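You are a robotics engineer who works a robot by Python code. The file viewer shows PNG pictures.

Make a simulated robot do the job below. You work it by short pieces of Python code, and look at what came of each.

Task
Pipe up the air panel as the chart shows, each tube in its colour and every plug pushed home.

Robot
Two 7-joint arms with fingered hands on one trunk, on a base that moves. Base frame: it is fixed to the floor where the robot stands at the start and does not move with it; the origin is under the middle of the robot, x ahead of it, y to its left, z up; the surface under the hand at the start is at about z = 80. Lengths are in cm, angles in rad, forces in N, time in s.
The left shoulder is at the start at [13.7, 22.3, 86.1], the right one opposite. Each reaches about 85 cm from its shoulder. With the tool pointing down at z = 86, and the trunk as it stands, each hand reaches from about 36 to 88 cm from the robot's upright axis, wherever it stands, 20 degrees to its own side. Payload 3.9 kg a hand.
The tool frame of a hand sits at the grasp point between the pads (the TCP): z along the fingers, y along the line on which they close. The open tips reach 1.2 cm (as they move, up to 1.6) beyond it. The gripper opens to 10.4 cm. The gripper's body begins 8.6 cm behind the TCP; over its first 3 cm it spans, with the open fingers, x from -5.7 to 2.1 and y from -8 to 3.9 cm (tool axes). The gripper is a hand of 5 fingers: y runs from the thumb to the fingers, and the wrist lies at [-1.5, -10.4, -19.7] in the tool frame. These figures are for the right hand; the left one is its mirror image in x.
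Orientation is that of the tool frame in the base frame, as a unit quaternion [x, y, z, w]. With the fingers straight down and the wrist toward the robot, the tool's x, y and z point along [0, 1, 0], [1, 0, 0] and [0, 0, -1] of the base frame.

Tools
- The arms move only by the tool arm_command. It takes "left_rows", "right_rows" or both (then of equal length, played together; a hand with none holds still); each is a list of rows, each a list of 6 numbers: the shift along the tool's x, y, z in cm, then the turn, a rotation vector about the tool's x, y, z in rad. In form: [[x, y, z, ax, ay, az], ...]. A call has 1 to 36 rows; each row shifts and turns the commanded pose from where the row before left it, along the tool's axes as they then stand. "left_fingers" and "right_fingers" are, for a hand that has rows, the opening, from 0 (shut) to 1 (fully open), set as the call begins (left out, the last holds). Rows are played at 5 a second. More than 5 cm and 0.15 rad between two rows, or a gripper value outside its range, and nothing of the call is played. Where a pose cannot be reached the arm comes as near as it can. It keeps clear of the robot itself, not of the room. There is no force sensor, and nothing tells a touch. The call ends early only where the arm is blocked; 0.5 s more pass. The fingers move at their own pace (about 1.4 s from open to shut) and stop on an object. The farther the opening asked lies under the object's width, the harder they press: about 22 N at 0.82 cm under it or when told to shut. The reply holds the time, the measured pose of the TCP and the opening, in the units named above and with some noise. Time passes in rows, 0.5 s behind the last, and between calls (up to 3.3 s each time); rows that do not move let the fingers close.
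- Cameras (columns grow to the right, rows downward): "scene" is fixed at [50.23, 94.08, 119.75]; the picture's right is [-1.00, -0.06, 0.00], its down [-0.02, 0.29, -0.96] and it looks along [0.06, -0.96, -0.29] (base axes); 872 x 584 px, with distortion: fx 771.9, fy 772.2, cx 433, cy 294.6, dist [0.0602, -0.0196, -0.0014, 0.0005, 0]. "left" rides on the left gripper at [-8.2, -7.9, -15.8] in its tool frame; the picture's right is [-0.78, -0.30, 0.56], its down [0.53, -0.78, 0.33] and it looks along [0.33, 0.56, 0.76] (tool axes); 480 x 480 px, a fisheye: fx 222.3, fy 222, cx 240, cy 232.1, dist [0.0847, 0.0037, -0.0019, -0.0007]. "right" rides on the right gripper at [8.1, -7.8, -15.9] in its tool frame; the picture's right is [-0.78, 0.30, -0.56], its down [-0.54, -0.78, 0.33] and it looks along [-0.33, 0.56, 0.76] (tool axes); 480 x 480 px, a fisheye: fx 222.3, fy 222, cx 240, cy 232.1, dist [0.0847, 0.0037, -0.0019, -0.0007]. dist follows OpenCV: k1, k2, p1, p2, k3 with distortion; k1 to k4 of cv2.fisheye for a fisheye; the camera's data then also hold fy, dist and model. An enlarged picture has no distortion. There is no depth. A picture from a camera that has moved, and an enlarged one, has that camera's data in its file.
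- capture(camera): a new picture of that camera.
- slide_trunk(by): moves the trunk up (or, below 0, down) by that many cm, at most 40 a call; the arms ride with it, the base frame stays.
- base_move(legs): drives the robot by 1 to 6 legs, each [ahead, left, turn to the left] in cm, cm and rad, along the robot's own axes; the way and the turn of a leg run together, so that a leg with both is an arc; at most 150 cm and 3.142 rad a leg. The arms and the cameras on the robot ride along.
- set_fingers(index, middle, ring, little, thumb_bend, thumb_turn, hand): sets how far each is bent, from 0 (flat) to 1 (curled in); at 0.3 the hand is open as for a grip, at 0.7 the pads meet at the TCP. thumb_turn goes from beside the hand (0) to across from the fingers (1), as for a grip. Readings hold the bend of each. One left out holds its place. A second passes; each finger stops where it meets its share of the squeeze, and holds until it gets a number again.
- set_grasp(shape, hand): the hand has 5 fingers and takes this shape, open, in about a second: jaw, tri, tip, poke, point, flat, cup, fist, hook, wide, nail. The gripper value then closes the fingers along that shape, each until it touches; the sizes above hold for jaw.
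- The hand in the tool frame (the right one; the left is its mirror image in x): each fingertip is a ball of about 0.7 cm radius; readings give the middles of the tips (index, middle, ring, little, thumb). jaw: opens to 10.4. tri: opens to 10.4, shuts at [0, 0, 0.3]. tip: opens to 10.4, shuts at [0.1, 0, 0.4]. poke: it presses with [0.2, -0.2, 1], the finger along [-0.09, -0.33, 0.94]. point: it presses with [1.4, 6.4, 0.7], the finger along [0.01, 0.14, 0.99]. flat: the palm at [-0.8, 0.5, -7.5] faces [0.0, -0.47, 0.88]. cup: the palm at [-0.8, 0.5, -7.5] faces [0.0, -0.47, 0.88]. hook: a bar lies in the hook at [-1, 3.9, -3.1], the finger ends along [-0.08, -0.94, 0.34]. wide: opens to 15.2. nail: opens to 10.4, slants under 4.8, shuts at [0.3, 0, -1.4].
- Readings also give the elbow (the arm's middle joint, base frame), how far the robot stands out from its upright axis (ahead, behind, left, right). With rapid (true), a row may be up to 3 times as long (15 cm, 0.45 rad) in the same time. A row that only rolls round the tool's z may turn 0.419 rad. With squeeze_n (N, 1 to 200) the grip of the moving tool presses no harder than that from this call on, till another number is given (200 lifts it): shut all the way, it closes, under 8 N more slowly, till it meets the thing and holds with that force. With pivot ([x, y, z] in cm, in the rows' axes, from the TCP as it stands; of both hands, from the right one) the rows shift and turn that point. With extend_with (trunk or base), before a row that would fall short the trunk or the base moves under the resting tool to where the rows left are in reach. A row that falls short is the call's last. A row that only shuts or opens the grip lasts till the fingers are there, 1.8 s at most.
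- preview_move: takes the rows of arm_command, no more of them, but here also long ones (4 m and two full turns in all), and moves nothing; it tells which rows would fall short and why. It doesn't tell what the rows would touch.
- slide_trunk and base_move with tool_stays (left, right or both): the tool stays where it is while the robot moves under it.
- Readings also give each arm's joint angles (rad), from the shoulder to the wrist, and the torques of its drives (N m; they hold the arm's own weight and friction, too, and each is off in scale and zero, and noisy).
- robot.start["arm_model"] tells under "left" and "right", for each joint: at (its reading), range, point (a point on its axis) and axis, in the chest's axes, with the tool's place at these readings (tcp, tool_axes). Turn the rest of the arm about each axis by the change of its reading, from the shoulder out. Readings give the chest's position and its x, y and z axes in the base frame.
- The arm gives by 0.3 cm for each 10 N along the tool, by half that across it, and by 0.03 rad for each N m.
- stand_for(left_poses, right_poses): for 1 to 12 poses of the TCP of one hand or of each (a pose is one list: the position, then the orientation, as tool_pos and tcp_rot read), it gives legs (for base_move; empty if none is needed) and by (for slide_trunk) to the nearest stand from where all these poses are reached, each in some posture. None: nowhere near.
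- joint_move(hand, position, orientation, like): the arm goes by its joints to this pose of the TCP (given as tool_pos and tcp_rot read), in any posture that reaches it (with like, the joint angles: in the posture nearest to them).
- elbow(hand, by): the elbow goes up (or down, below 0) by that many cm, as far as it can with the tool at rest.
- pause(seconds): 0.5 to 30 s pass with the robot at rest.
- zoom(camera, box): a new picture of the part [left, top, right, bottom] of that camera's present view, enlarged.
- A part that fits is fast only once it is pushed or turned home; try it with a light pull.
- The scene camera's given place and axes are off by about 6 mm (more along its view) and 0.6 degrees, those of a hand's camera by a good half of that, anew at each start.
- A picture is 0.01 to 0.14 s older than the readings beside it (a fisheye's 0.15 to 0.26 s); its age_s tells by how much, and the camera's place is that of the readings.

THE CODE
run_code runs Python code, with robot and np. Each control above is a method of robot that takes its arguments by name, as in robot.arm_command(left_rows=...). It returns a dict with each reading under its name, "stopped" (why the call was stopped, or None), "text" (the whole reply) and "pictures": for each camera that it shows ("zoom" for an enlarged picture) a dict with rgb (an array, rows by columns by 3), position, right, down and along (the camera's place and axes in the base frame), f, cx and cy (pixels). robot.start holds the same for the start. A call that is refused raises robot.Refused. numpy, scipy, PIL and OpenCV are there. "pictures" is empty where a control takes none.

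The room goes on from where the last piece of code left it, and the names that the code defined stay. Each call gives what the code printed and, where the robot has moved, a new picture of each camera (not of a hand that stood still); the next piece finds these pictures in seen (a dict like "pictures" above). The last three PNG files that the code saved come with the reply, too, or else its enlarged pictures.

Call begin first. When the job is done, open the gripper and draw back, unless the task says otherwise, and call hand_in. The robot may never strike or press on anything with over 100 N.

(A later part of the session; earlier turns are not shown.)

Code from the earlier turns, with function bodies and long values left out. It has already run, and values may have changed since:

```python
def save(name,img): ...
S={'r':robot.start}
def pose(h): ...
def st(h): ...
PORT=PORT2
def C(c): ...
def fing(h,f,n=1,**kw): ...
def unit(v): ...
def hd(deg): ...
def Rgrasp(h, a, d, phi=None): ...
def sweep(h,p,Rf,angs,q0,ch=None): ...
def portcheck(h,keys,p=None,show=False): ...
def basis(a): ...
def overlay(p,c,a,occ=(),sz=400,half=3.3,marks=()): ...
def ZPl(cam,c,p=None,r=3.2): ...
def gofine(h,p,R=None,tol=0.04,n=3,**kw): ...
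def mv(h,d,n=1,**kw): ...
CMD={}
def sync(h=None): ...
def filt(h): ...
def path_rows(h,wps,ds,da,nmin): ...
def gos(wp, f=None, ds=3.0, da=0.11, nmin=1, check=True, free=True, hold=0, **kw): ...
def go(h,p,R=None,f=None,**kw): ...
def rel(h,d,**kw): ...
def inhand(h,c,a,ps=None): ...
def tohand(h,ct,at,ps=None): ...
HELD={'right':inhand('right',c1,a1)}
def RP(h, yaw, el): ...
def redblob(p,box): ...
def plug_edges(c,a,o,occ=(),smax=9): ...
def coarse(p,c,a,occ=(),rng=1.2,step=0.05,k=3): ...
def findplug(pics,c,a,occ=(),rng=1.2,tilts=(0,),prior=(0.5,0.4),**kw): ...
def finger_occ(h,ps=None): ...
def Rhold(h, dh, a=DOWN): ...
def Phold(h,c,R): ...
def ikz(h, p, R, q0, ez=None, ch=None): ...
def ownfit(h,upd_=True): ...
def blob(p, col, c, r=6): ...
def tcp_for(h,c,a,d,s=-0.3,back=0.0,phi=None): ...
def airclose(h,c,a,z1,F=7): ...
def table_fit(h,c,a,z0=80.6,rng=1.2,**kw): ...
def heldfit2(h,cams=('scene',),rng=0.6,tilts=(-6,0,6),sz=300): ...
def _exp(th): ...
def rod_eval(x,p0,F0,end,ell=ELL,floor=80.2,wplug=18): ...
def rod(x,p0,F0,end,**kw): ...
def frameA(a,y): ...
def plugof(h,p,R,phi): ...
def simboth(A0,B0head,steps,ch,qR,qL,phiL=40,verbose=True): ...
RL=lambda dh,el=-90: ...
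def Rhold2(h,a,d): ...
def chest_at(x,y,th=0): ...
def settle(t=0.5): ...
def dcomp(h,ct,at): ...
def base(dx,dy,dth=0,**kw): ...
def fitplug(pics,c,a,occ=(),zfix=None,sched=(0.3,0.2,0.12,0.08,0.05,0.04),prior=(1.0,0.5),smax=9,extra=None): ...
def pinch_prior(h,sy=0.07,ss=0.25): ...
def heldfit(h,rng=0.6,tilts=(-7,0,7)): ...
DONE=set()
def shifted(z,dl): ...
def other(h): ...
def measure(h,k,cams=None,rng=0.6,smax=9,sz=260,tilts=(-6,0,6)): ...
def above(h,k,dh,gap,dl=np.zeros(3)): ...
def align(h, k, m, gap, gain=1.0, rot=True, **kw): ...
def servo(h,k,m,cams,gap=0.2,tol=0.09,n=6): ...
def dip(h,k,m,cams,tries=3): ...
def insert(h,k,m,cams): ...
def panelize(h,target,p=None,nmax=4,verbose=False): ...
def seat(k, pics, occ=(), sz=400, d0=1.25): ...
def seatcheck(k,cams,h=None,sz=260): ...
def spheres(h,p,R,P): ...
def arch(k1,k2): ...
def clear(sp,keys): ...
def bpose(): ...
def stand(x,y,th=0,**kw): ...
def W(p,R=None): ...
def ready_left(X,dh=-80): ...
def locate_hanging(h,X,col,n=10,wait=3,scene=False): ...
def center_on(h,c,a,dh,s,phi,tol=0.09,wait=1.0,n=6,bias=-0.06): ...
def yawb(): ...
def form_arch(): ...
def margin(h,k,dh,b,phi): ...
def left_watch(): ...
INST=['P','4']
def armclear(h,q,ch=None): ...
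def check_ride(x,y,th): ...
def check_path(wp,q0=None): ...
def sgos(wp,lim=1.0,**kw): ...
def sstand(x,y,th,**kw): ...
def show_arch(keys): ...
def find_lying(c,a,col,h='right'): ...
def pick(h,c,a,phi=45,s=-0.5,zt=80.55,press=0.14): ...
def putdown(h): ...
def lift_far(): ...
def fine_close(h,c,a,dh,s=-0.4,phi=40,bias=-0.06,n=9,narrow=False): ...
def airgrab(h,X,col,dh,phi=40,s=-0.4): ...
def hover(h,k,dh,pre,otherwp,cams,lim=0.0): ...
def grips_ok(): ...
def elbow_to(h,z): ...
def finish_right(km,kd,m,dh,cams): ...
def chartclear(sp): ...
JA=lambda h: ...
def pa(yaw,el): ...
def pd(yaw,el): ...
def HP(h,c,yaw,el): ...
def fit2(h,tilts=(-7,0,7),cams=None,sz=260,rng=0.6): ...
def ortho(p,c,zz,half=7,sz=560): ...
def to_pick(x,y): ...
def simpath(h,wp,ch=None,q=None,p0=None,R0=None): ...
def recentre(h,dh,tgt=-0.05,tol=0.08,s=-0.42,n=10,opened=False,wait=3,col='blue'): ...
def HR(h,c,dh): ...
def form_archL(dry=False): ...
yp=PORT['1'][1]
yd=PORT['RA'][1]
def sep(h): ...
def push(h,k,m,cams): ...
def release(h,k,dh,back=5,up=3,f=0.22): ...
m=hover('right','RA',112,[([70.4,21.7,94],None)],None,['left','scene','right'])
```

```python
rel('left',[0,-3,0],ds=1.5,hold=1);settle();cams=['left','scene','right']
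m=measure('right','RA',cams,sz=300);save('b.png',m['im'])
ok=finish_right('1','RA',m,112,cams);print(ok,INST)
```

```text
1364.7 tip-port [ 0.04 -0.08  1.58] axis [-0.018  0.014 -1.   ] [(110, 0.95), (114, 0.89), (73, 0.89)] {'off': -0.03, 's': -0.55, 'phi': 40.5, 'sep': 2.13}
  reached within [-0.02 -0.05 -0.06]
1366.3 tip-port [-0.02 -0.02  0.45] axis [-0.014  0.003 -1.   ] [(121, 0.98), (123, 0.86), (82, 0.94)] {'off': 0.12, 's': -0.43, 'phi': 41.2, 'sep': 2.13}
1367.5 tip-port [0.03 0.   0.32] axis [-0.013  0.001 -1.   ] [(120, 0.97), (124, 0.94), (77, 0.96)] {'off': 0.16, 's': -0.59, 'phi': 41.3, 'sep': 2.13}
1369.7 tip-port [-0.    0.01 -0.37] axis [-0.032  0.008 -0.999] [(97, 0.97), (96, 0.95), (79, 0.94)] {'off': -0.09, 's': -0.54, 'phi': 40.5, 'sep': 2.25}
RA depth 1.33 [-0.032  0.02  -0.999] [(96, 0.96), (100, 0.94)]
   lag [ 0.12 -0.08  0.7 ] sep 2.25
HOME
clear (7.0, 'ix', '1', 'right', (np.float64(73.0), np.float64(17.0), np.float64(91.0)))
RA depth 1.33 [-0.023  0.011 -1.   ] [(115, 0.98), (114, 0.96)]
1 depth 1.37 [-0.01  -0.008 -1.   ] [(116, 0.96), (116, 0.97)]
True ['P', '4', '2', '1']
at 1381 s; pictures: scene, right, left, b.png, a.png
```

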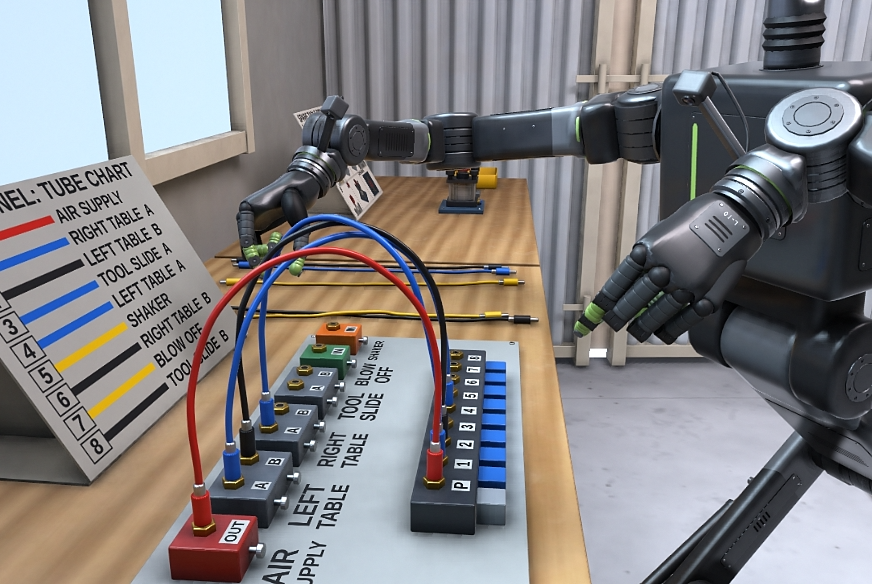

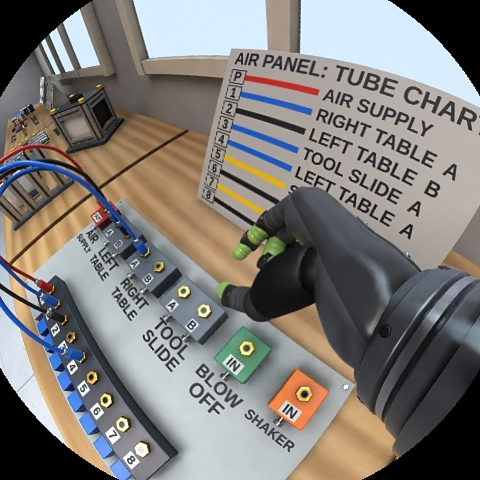

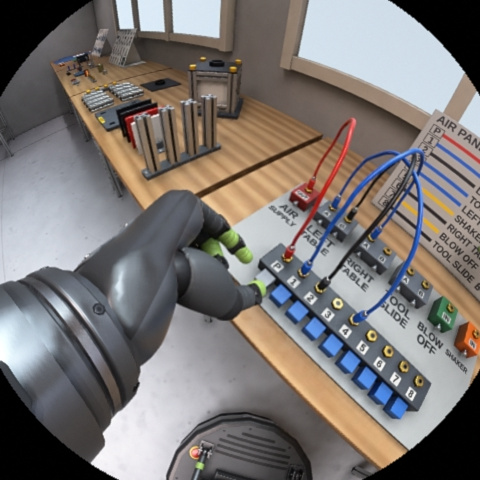

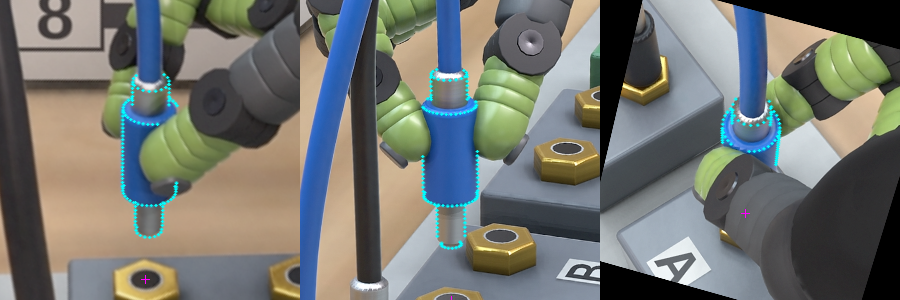

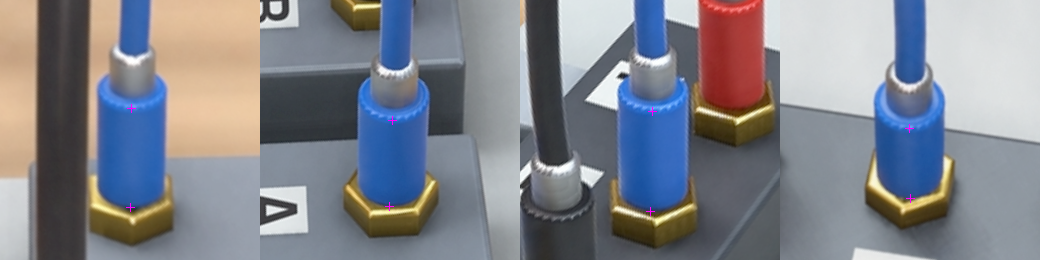

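```python
to_pick(22.5,-29)
c,a=find_lying([96.4,-53.2,80.58],hd(0),'black')
```

```text
clear (13.2, 'ix', 'P', 'left', (np.float64(38.0), np.float64(35.0), np.float64(99.0)))
ride clear (9.6, 'ix', '4', 'left', np.float64(1.0))
base [22.87, -29.48, -0.01] []
right [ 84.62 -55.77 100.03] z [ 0.634 -0.119 -0.764] y [ 0.183  0.983 -0.001] w 2.0 q [1.524, 0.984, -1.187, 1.6, 1.588, -0.922, -1.066]
clear (75.3, 'ix', '1', 'right', (np.float64(93.0), np.float64(-53.0), np.float64(88.0)))
[ 96.393 -53.057  80.582] [ 1.    -0.027 -0.005] [(131, 0.92)]
at 1392 s; pictures: scene, right, left, a.png
```

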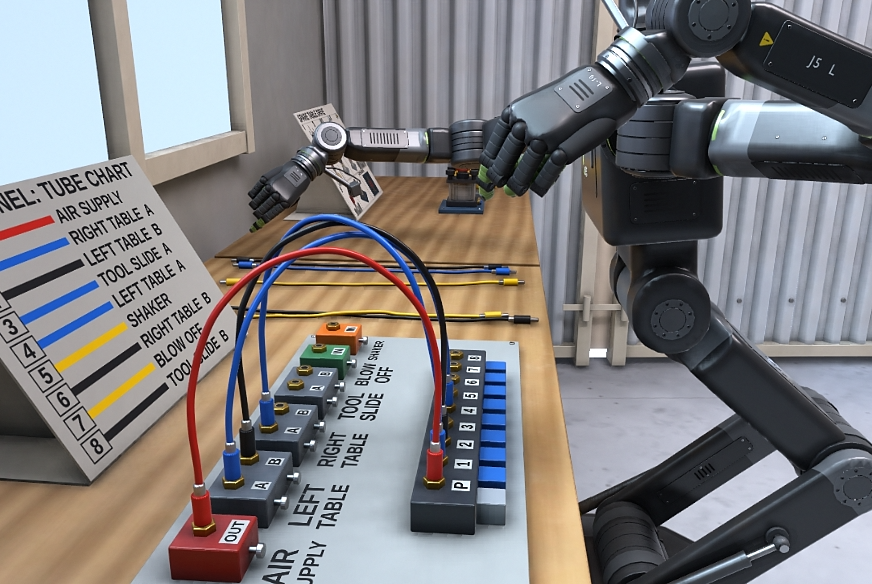

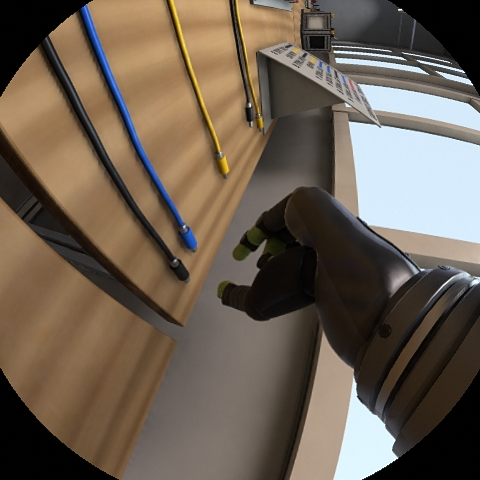

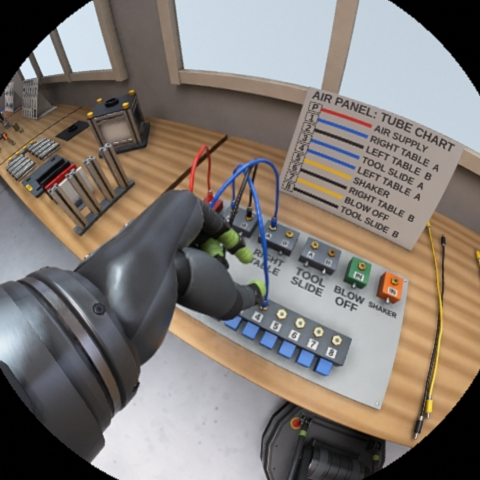

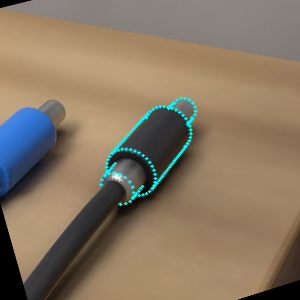

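```python
print(pick('right',c,a,press=0.22));print(S['r']['right_fingertips'])
```

```text
hover [ 96.103 -53.095  80.65 ] [ 1.    -0.017 -0.017] [(121, 0.95)]
down [ 0.1   -0.184  0.208] [-0.102 -0.058  0.917] [(105, 0.9)] {'off': 0.24, 's': -0.46, 'phi': 44.1, 'sep': 3.73}
right 1401.9 [-0.24 -0.05  0.88] [-0.71 -0.    0.7 ] [(83, 0.83)] {'off': 0.12, 's': -0.52, 'phi': 45.4, 'sep': 2.35}
{'off': 0.12, 's': -0.52, 'phi': 45.4, 'sep': 2.35}
[[0.13, 1.12, 0.43], [-0.8, -0.19, -5.89], [-2.51, -0.32, -6.53], [-3.78, -0.49, -7.13], [-0.01, -1.23, 0.2]]
at 1402 s; pictures: scene, right, a.png
```

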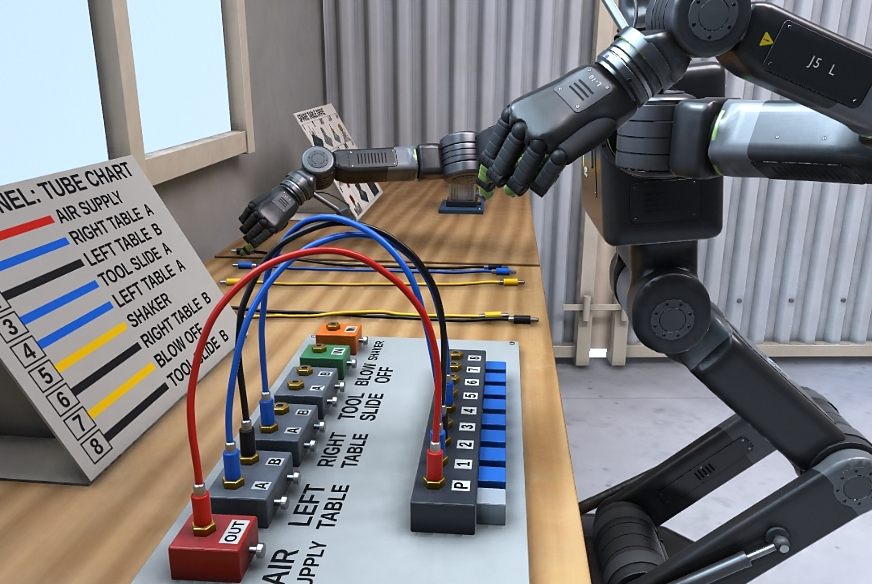

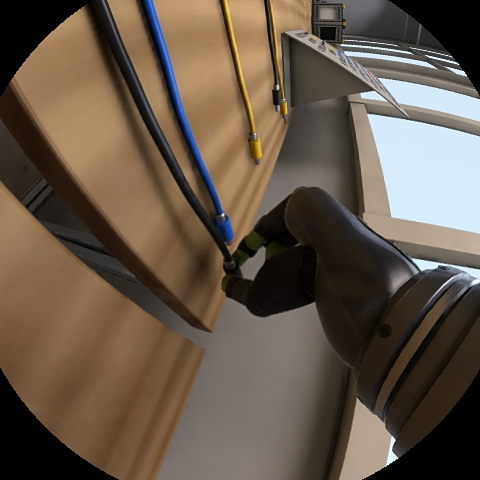

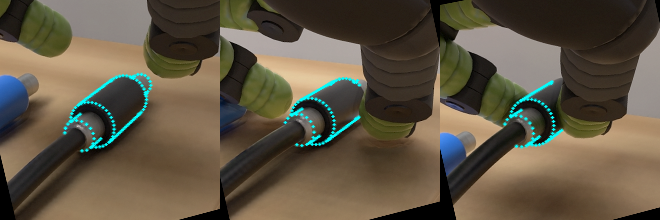

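```python
X=lift_far();settle(8);im,_=heldfit('right');save('b.png',im)
ok=airgrab('left',X,'black',-80);print(ok)
```

```text
base [8.81, -41.7, 0.005] []
right [ 62.51 -51.05 142.96] z [ 0.796 -0.461  0.393] y [0.5   0.866 0.004] w 1.06 q [1.824, 0.339, -0.824, 1.869, 0.195, -1.388, -0.916]
clear (19.1, 'elbow', '4', 'left', (np.float64(58.0), np.float64(-36.0), np.float64(96.0)))
left [ 58.84 -37.99  95.1 ] z [ 0.113 -0.632 -0.767] y [0.985 0.174 0.001] w 2.68 q [1.29, 0.75, -1.148, 2.145, 0.764, -1.187, 1.766]
right 1432.7 [-0.15  0.02  0.97] [-0.71  0.02  0.71] [(79, 0.82)] {'off': 0.25, 's': -0.53, 'phi': 44.9, 'sep': 2.33}
1433.7 [ 61.41 -50.51  93.13] moving 0.00 [(135, 0.95)]
near [ 61.363 -50.595  93.052] [(129, 0.91)]
off d,y,z 0.08 -0.06 0.15 moving 0.0 [(125, 0.9)]
off d,y,z 0.27 -0.18 0.14 moving 0.31 [(102, 0.85)]
off d,y,z 0.35 -0.23 0.15 moving 0.0 [(101, 0.91)]
off d,y,z 0.08 -0.06 -0.03 moving 0.02 [(102, 0.88)]
left 1446.7 [0.21 0.01 0.76] [0.62 0.03 0.79] [(82, 0.89)] {'off': 0.01, 's': -0.43, 'phi': 38.1, 'sep': 2.35}
left 1447.6 [0.23 0.04 0.78] [0.62 0.04 0.79] [(81, 0.89)] {'off': -0.0, 's': -0.46, 'phi': 38.2, 'sep': 2.24}
right 1447.6 [-0.09 -0.02  1.2 ] [-0.69  0.03  0.72] [(72, 0.85)] {'off': 0.44, 's': -0.66, 'phi': 43.9, 'sep': 2.2}
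GRIP True
True
at 1448 s; pictures: scene, right, left, b.png, a.png
```

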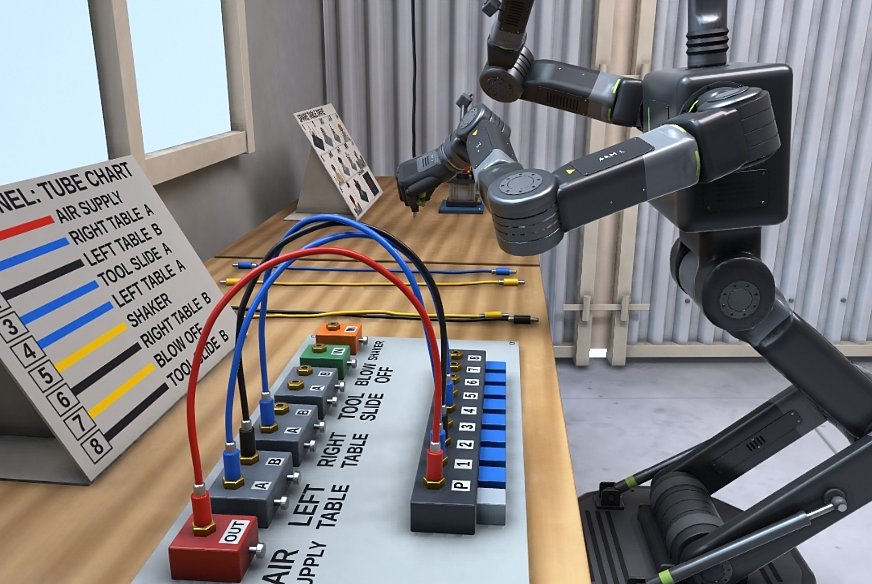

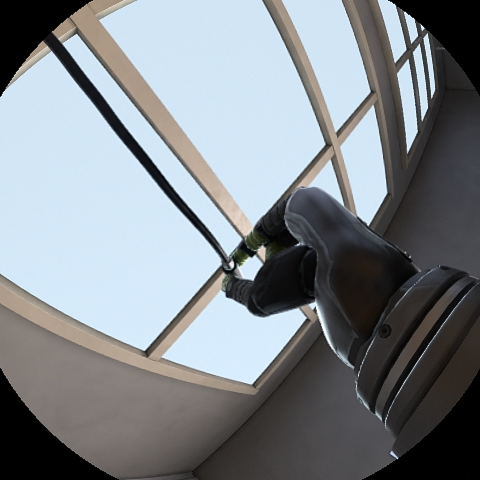

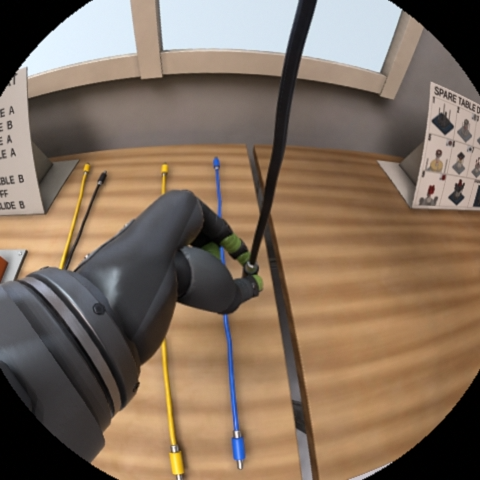

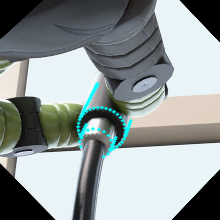

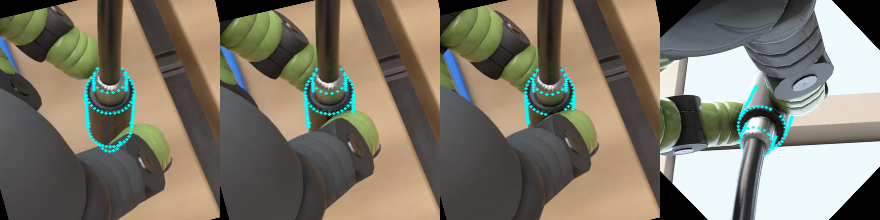

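```python
def swap():
    cR,_=tohand('right',*HELD['right']);cL,_=tohand('left',*HELD['left']);Lz=cR[2]-cL[2];print('length',Lz)
    form_arch();print(sep('left'),sep('right'))
    if abs(bpose()[1]+25)>3: sstand(9,-25,0)
    elbow_to('right',113);y=yawb()
    L=[HP('left',W([55,17,122]),y+82,-35),HP('left',W([56,18,134]),y+65,20),HP('left',W([54.5,9.3,143]),y+72,68)]
    Rr=[HR('right',W([58,-5.3,106]),y+72),HR('right',W([54,0.7,98]),y+55),HR('right',W([53.9,8.2,143-Lz+0.5]),y+47)]
    for i in range(3):
        gos({'left':[L[i]],'right':[Rr[i]]},ds=1.5 if i<2 else 1.0,da=0.08,hold=1 if i==2 else 0);print(i,sep('left'),sep('right'))
    settle();st('right');st('left')
swap();ims=[heldfit(k)[0] for k in ('left','right')];save('b.png',np.hstack(ims))
```

```text
length 50.48904315566183
right [ 72.83 -51.41 113.09] z [-0.051  0.691 -0.721] y [ 0.999  0.037 -0.035] w 0.98 q [1.429, 0.284, -0.34, 1.276, 1.016, -1.583, 0.78]
left [ 62.86 -31.52 113.13] z [ 0.182 -0.59  -0.786] y [ 0.938  0.345 -0.042] w 0.57 q [1.681, 0.712, -0.955, 1.885, 1.164, -1.529, 1.655]
2.19 2.27
ride clear (13.1, 'elbow', '4', 'left', np.float64(1.0))
base [9.21, -25.43, 0.002] []
right elbow [41.02, -64.57, 112.76] [1.733, 0.604, -1.1, 1.276, 1.588, -1.14, 0.901]
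0 2.17 2.27
1 2.0999999999999996 2.2
2 2.06 2.2
right [ 62.61 -17.51  93.95] z [ 0.455  0.528 -0.717] y [ 0.733 -0.679 -0.034] w 1.03 q [1.503, 0.188, -1.492, 1.84, 0.483, -1.663, 2.574]
left [ 63.49 -16.55 142.34] z [0.234 0.838 0.493] y [ 0.957 -0.289  0.038] w 0.62 q [2.581, 0.017, -2.021, 1.414, 0.553, -1.724, -0.225]
left 1473.0 [ 0.3  -0.05  0.65] [0.64 0.   0.77] [(65, 0.85)] {'off': -0.12, 's': -0.4, 'phi': 39.7, 'sep': 2.06}
right 1473.0 [-0.06 -0.07  1.15] [-0.7  -0.    0.72] [(79, 0.89)] {'off': 0.43, 's': -0.6, 'phi': 44.1, 'sep': 2.2}
at 1473 s; pictures: scene, right, left, b.png
```

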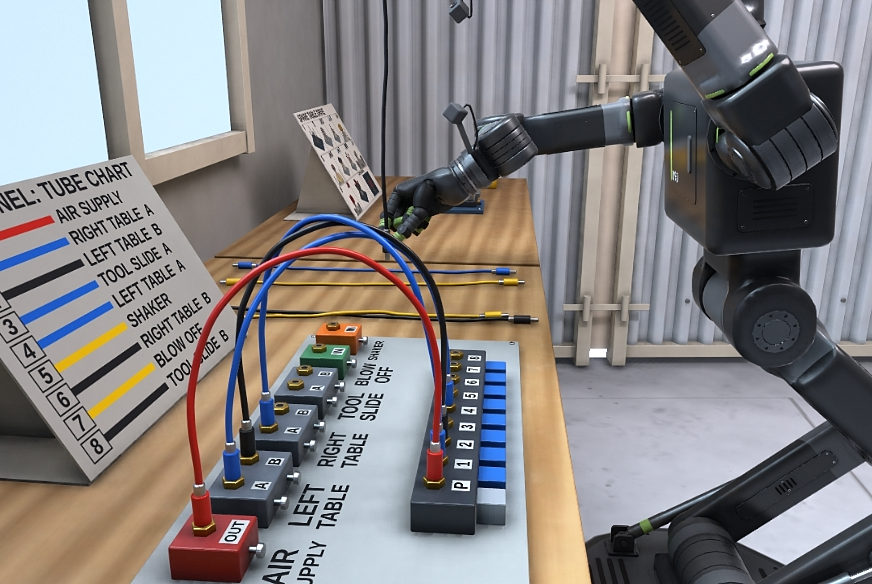

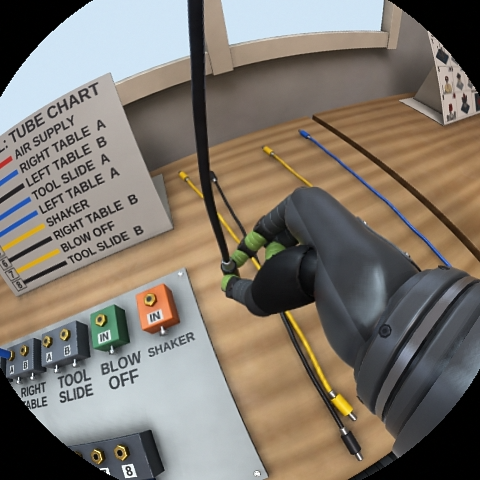

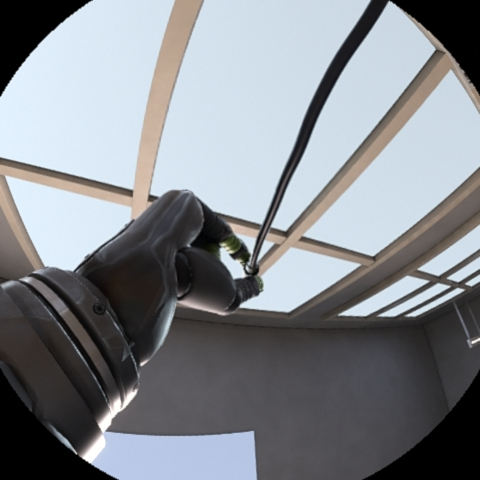

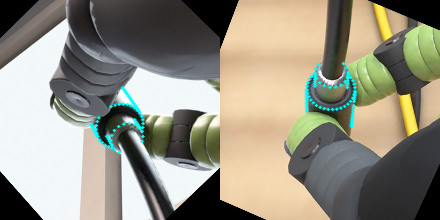

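```python
d=recentre('right',47,tgt=0.0,tol=0.07,wait=5,n=12);print(d,S['r']['right_fingertips'])
```

```text
1481.5 {'off': -1.4, 's': -0.75, 'phi': 43.6, 'sep': 4.62} y 1.65 moving 1.42 [(107, 0.84)]
1483.8 {'off': -1.28, 's': -0.91, 'phi': 44.5, 'sep': 4.62} y 1.87 moving 0.13 [(105, 0.75)]
1485.7 {'off': -1.27, 's': -1.0, 'phi': 44.5, 'sep': 4.62} y 1.92 moving 0.16 [(106, 0.74)]
1487.8 {'off': -1.3, 's': -1.13, 'phi': 43.7, 'sep': 4.62} y 1.84 moving 0.13 [(103, 0.84)]
1489.8 {'off': -1.24, 's': -1.04, 'phi': 43.3, 'sep': 4.62} y 1.99 moving 0.01 [(100, 0.78)]
1493.0 {'off': -0.1, 's': -0.5, 'phi': 42.6, 'sep': 4.62} y 0.42 moving 0.18 [(121, 0.88)]
1494.6 {'off': 0.07, 's': -0.45, 'phi': 45.0, 'sep': 4.62} y 0.59 moving 0.23 [(115, 0.87)]
1496.0 {'off': -0.04, 's': -0.62, 'phi': 44.5, 'sep': 4.62} y 0.47 moving 0.16 [(113, 0.85)]
1497.4 {'off': -0.07, 's': -0.54, 'phi': 42.7, 'sep': 4.62} y 0.43 moving 0.02 [(122, 0.89)]
1499.5 {'off': -0.08, 's': -0.3, 'phi': 42.7, 'sep': 4.62} y 0.17 moving 0.02 [(122, 0.91)]
1502.0 {'off': 0.01, 's': -0.33, 'phi': 42.5, 'sep': 3.59} y 0.00 moving 0.04 [(106, 0.92)]
right 1503.5 [-0.24 -0.03  0.84] [-0.68  0.07  0.73] [(86, 0.87)] {'off': 0.07, 's': -0.51, 'phi': 42.9, 'sep': 2.51}
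right 1504.6 [-0.21  0.11  0.9 ] [-0.6   0.19  0.77] [(73, 0.86)] {'off': 0.09, 's': -0.56, 'phi': 37.9, 'sep': 2.16}
{'off': 0.09, 's': -0.56, 'phi': 37.9, 'sep': 2.16} [[0.08, 1.09, 0.43], [-0.91, -0.22, -5.73], [-2.48, -0.37, -6.49], [-3.62, -0.6, -7.03], [0.02, -1.07, 0.18]]
at 1505 s; pictures: scene, right, a.png
```

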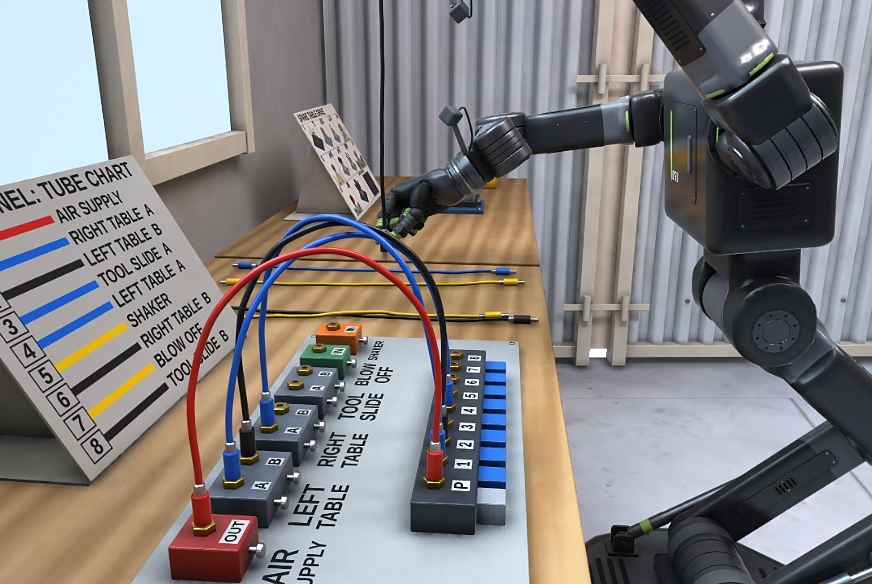

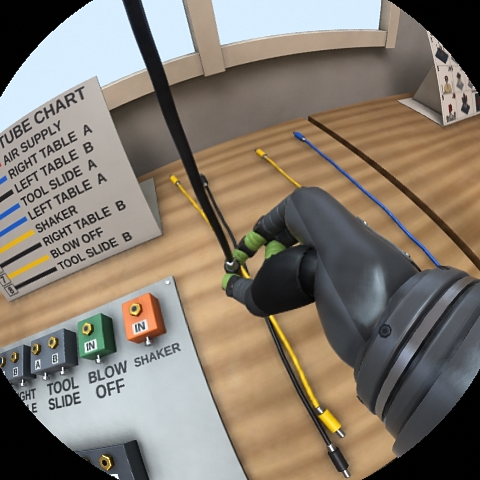

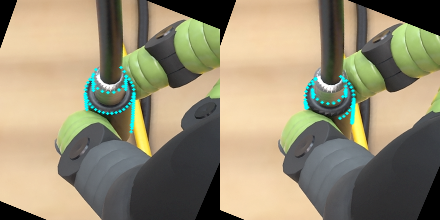

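```python
HELD['right']=(np.array([-0.24,-0.03,0.84]),unit([-0.68,0.03,0.73]))
form_archL();grips_ok()
for b in [(9.5,-20,0.5),(10,-22,0.5),(10,-24,0.5)]: print(b,margin('left','6',-3,b,40),margin('right','RB',112,b,43))
sstand(9.5,-22,0.5);st('left');st('right');print(S['r']['right_elbow'])
```

```text
right [ 73.18 -35.22 113.02] z [-0.046  0.679 -0.733] y [ 0.999  0.033 -0.033] w 0.88 q [1.726, 0.609, -1.129, 1.272, 1.59, -1.122, 0.887]
left [ 63.13 -15.21 113.02] z [ 0.193 -0.611 -0.767] y [ 0.951  0.308 -0.006] w 0.6 q [1.819, 0.813, -1.218, 1.918, 1.225, -1.288, 1.696]
left 1514.6 [0.28 0.01 0.74] [0.62 0.02 0.78] [(75, 0.96)] {'off': -0.06, 's': -0.46, 'phi': 38.4, 'sep': 2.02}
right 1514.6 [-0.17  0.04  0.74] [-0.68 -0.03  0.73] [(77, 0.82)] {'off': 0.06, 's': -0.38, 'phi': 42.9, 'sep': 2.16}
(9.5, -20, 0.5) 0.19 0.21
(10, -22, 0.5) 0.23 0.09
(10, -24, 0.5) 0.28 -0.19
ride clear (14.0, 'ix', '4', 'left', np.float64(1.0))
base [9.29, -21.89, 0.503] []
left [ 51.73  13.03 112.92] z [ 0.463 -0.435 -0.772] y [0.685 0.728 0.001] w 0.6 q [1.82, 0.813, -1.22, 1.92, 1.222, -1.292, 1.696]
right [ 70.24   0.54 112.99] z [-0.369  0.573 -0.732] y [ 0.858  0.513 -0.03 ] w 0.88 q [1.724, 0.607, -1.129, 1.271, 1.59, -1.122, 0.887]
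[55.84, -41.33, 113.44]
at 1517 s; pictures: scene, right, left, b.png
```

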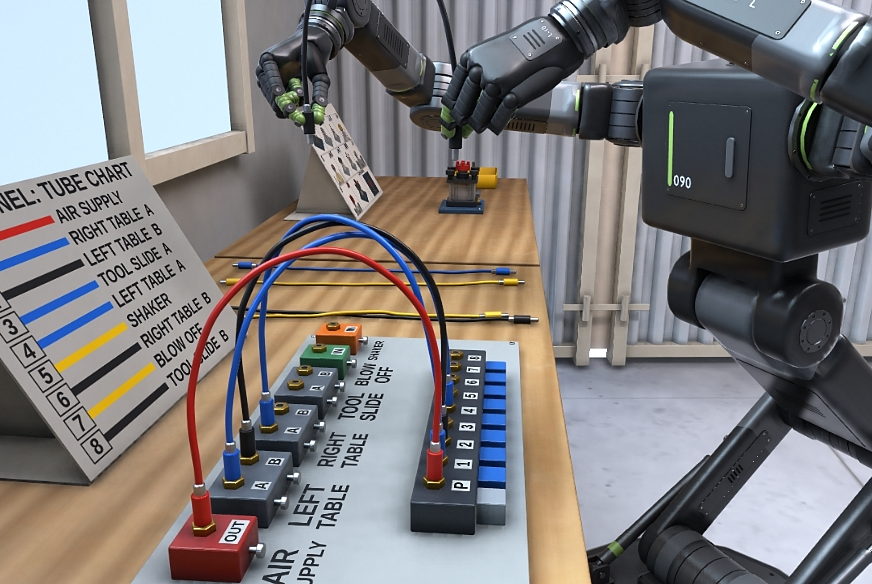

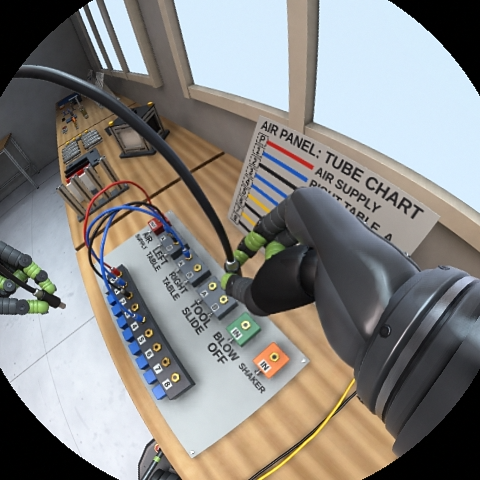

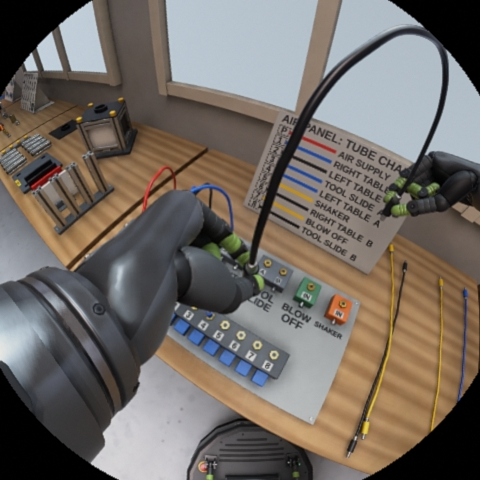

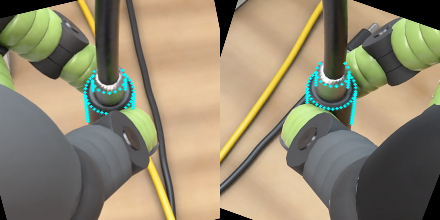

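```python
def left_hover(k,lim=-0.6,yr=None):
    yp=PORT[k][1];yr=yp-14 if yr is None else yr
    return hover('left',k,-3,[([48,yp,113],Rhold('left',-35)),([47.5,yp,102],Rhold('left',-12)),([48.5,yp,92],None)],[([70,yr-1,112],Rhold('right',115)),([70,yr,100],None)],['right','left'],lim=lim)
m=left_hover('6')
```

```text
clear (3.5, 'ix', '4', 'left', (np.float64(52.0), np.float64(12.0), np.float64(89.0)))
left [52.14 11.57 89.53] z [ 0.62  -0.049 -0.783] y [ 0.05   0.998 -0.023] w 0.6 q [1.517, 0.529, -1.625, 2.028, 0.541, -1.726, 2.721]
right [ 70.06  -2.31 100.09] z [-0.266  0.627 -0.733] y [0.906 0.422 0.032] w 0.89 q [1.478, 0.803, -1.216, 1.595, 1.323, -0.822, 1.105]
1522.6 tip-port [ 0.14 -0.34  1.58] axis [ 0.011 -0.021 -1.   ] [(107, 0.93), (63, 0.83)] {'off': -0.12, 's': -0.56, 'phi': 37.7, 'sep': 2.02}
at 1523 s; pictures: scene, right, left, a.png
```

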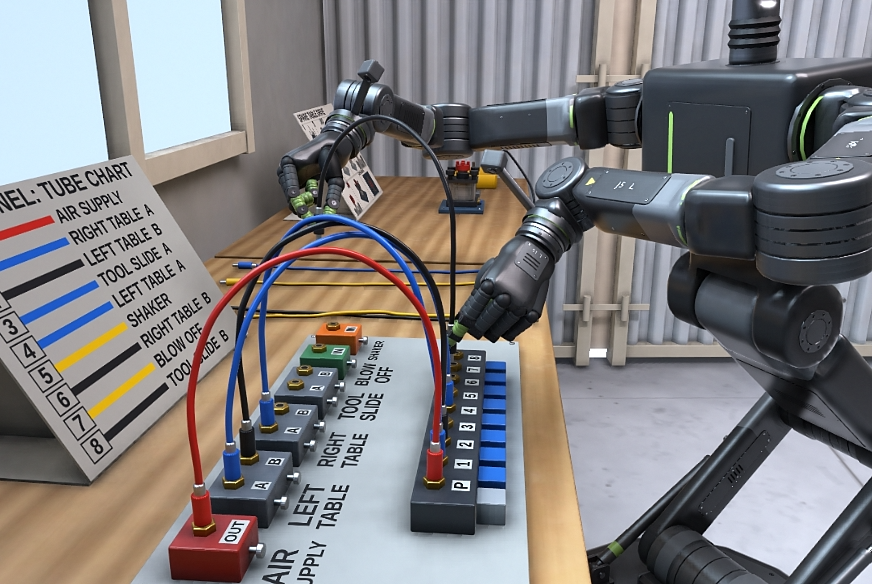

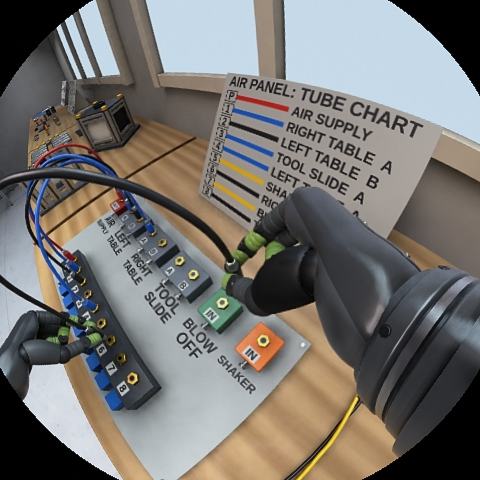

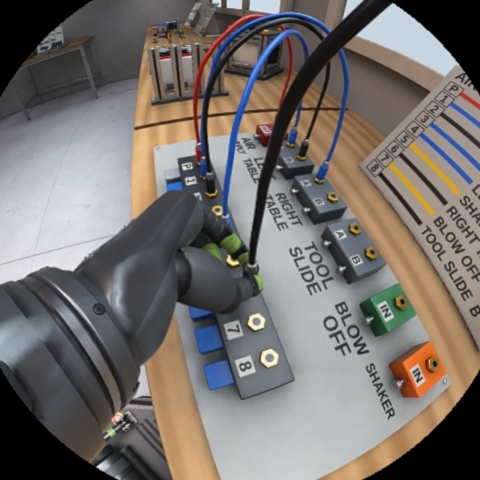

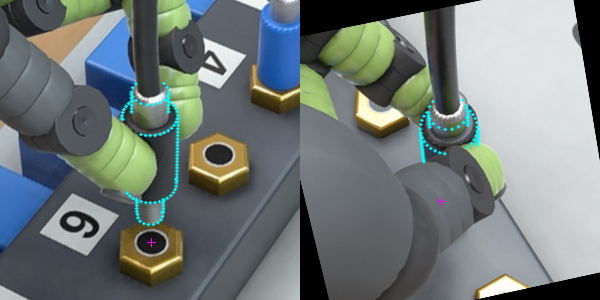

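```python
m,ok=insert('left','6',m,['right','left'])
```

```text
reached within [-0.01  0.02 -0.13]
1524.4 tip-port [0.01 0.29 0.12] axis [ 0.013 -0.012 -1.   ] [(110, 0.88), (76, 0.82)] {'off': -0.12, 's': -0.71, 'phi': 37.7, 'sep': 2.02}
1525.8 tip-port [0.04 0.13 0.23] axis [ 0.014 -0.007 -1.   ] [(108, 0.87), (75, 0.88)] {'off': -0.17, 's': -0.7, 'phi': 37.7, 'sep': 2.02}
1527.3 tip-port [ 0.02 -0.1   0.29] axis [ 0.011 -0.016 -1.   ] [(103, 0.85), (64, 0.77)] {'off': -0.15, 's': -0.58, 'phi': 37.8, 'sep': 2.02}
views disagree [0.19, 0.19]
1528.5 tip-port [ 0.02 -0.06  0.35] axis [-0.005 -0.064 -0.998] [(102, 0.87), (72, 0.79)] {'off': -0.05, 's': -0.5, 'phi': 38.6, 'sep': 2.02}
1530.7 tip-port [-0.    0.08 -0.53] axis [ 0.059 -0.012 -0.998] [(86, 0.97), (66, 0.62)] {'off': -0.11, 's': -0.64, 'phi': 35.1, 'sep': 2.02}
6 depth 1.44 [ 0.014 -0.025 -1.   ] [(91, 0.93), (78, 0.54)]
   lag [-0.01  0.08  0.42] sep 2.13
6 depth 1.47 [ 0.018 -0.036 -0.999] [(94, 0.88), (64, 0.72)]
   lag [-0.01  0.09  0.67] sep 2.13
HOME
at 1536 s; pictures: scene, left, a.png
```

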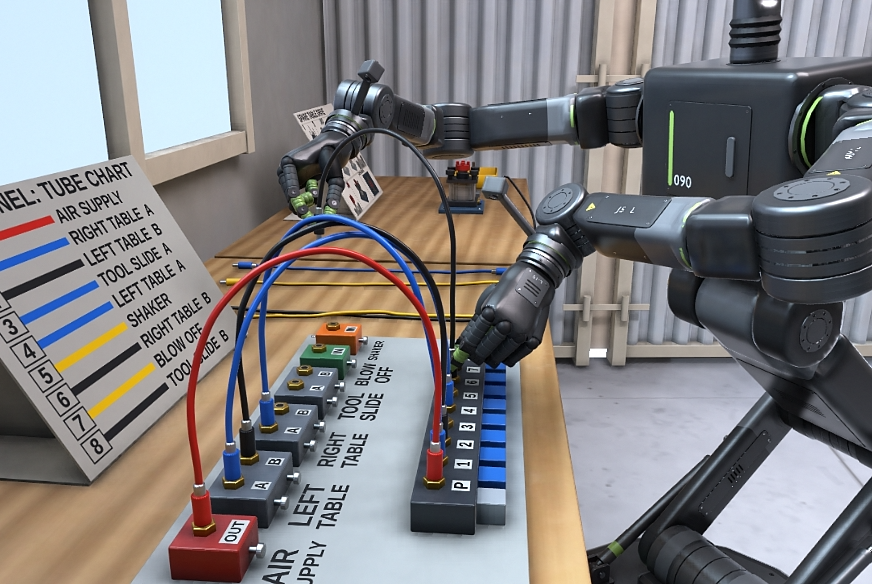

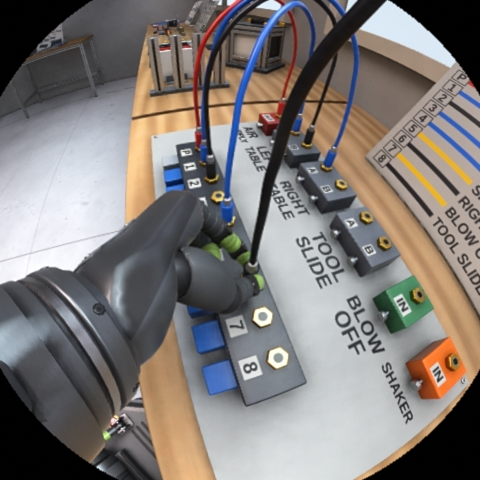

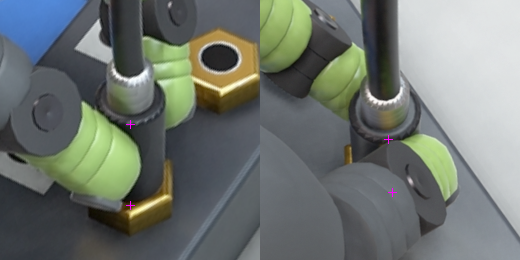

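```python
release('left','6',-3,back=7,up=5,f=0.2);elbow_to('right',110);left_watch()
sgos({'right':[(np.array([70,8,100.]),None)]},ds=1.5)
stand(10,-13,0.5,tool_stays='right');grips_ok()
m=hover('right','RB',112,[([70.3,17.5,94],None)],None,['left','scene','right'])
```

```text
right elbow [54.97, -47.87, 110.07] [1.611, 0.827, -1.41, 1.595, 1.395, -0.724, 1.136]
clear (15.5, 'ix', '1', 'right', (np.float64(70.0), np.float64(8.0), np.float64(100.0)))
base [10.31, -13.01, 0.499] []
right 1548.5 [-0.18 -0.02  0.76] [-0.67 -0.02  0.74] [(74, 0.88)] {'off': 0.05, 's': -0.41, 'phi': 42.0, 'sep': 2.19}
clear (2.8, 'ix', '1', 'right', (np.float64(70.0), np.float64(21.0), np.float64(89.0)))
left [39.68 28.27 99.07] z [ 0.573 -0.289 -0.767] y [ 0.447  0.895 -0.004] w 2.05 q [1.679, 1.311, -1.489, 2.417, 0.836, -1.178, 2.105]
right [70.4  20.55 89.1 ] z [-0.237  0.628 -0.741] y [0.927 0.374 0.02 ] w 0.85 q [1.445, 0.387, -1.456, 1.192, 1.08, -0.599, 1.323]
1552.7 tip-port [ 0.2  -0.06  1.34] axis [ 0.022 -0.004 -1.   ] [(100, 0.98), (119, 0.92), (86, 0.88)] {'off': -0.09, 's': -0.39, 'phi': 42.9, 'sep': 2.33}
at 1553 s; pictures: scene, right, left, b.png, a.png
```

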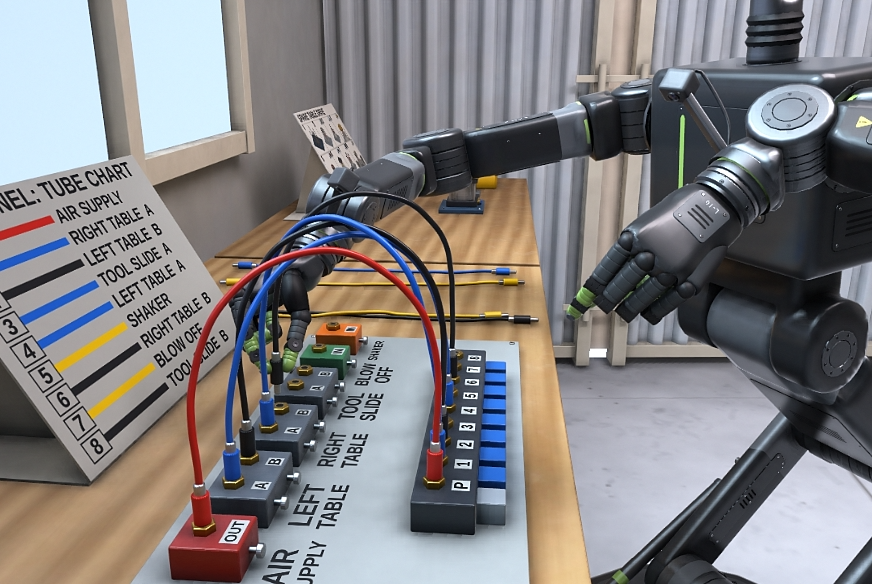

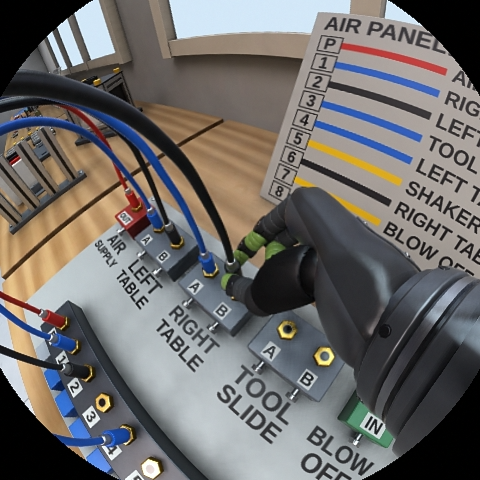

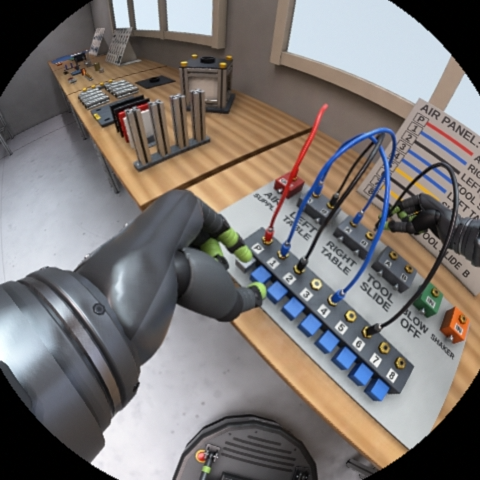

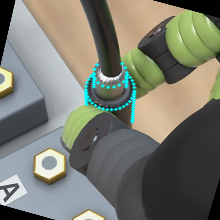

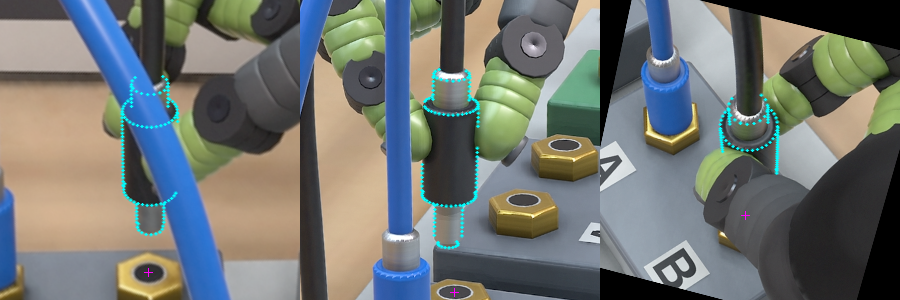

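```python
rel('left',[0,-4.5,0],ds=1.5,hold=1);settle();cams=['left','scene','right']
m=measure('right','RB',cams,sz=300);save('b.png',m['im'])
ok=finish_right('6','RB',m,112,cams);print(ok,INST)
```

```text
1554.9 tip-port [ 0.21 -0.06  1.33] axis [ 0.022 -0.006 -1.   ] [(115, 0.97), (120, 0.92), (84, 0.88)] {'off': -0.08, 's': -0.39, 'phi': 43.0, 'sep': 2.33}
  reached within [0.18 0.02 0.02]
1556.4 tip-port [0.15 0.02 0.46] axis [ 0.018  0.    -1.   ] [(117, 0.92), (126, 0.91), (86, 0.84)] {'off': -0.05, 's': -0.34, 'phi': 42.6, 'sep': 2.33}
1557.8 tip-port [0.01 0.03 0.33] axis [ 0.017  0.003 -1.   ] [(115, 0.93), (127, 0.89), (81, 0.9)] {'off': -0.04, 's': -0.42, 'phi': 42.4, 'sep': 2.33}
1560.0 tip-port [ 0.01 -0.02 -0.35] axis [ 0.005 -0.008 -1.   ] [(98, 0.93), (108, 0.94), (76, 0.84)] {'off': 0.13, 's': -0.34, 'phi': 42.6, 'sep': 2.04}
RB depth 1.33 [-0.029 -0.005 -1.   ] [(94, 0.91), (92, 0.88)]
   lag [ 0.18 -0.09  0.85] sep 2.05
HOME
clear (6.9, 'ix', '6', 'right', (np.float64(73.0), np.float64(13.0), np.float64(91.0)))
RB depth 1.33 [ 0.009  0.007 -1.   ] [(115, 0.96), (114, 0.96)]
6 depth 1.33 [-0.002  0.002 -1.   ] [(114, 0.91), (115, 0.93)]
True ['P', '4', '2', '1', '6']
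at 1571 s; pictures: scene, right, left, b.png, a.png
```

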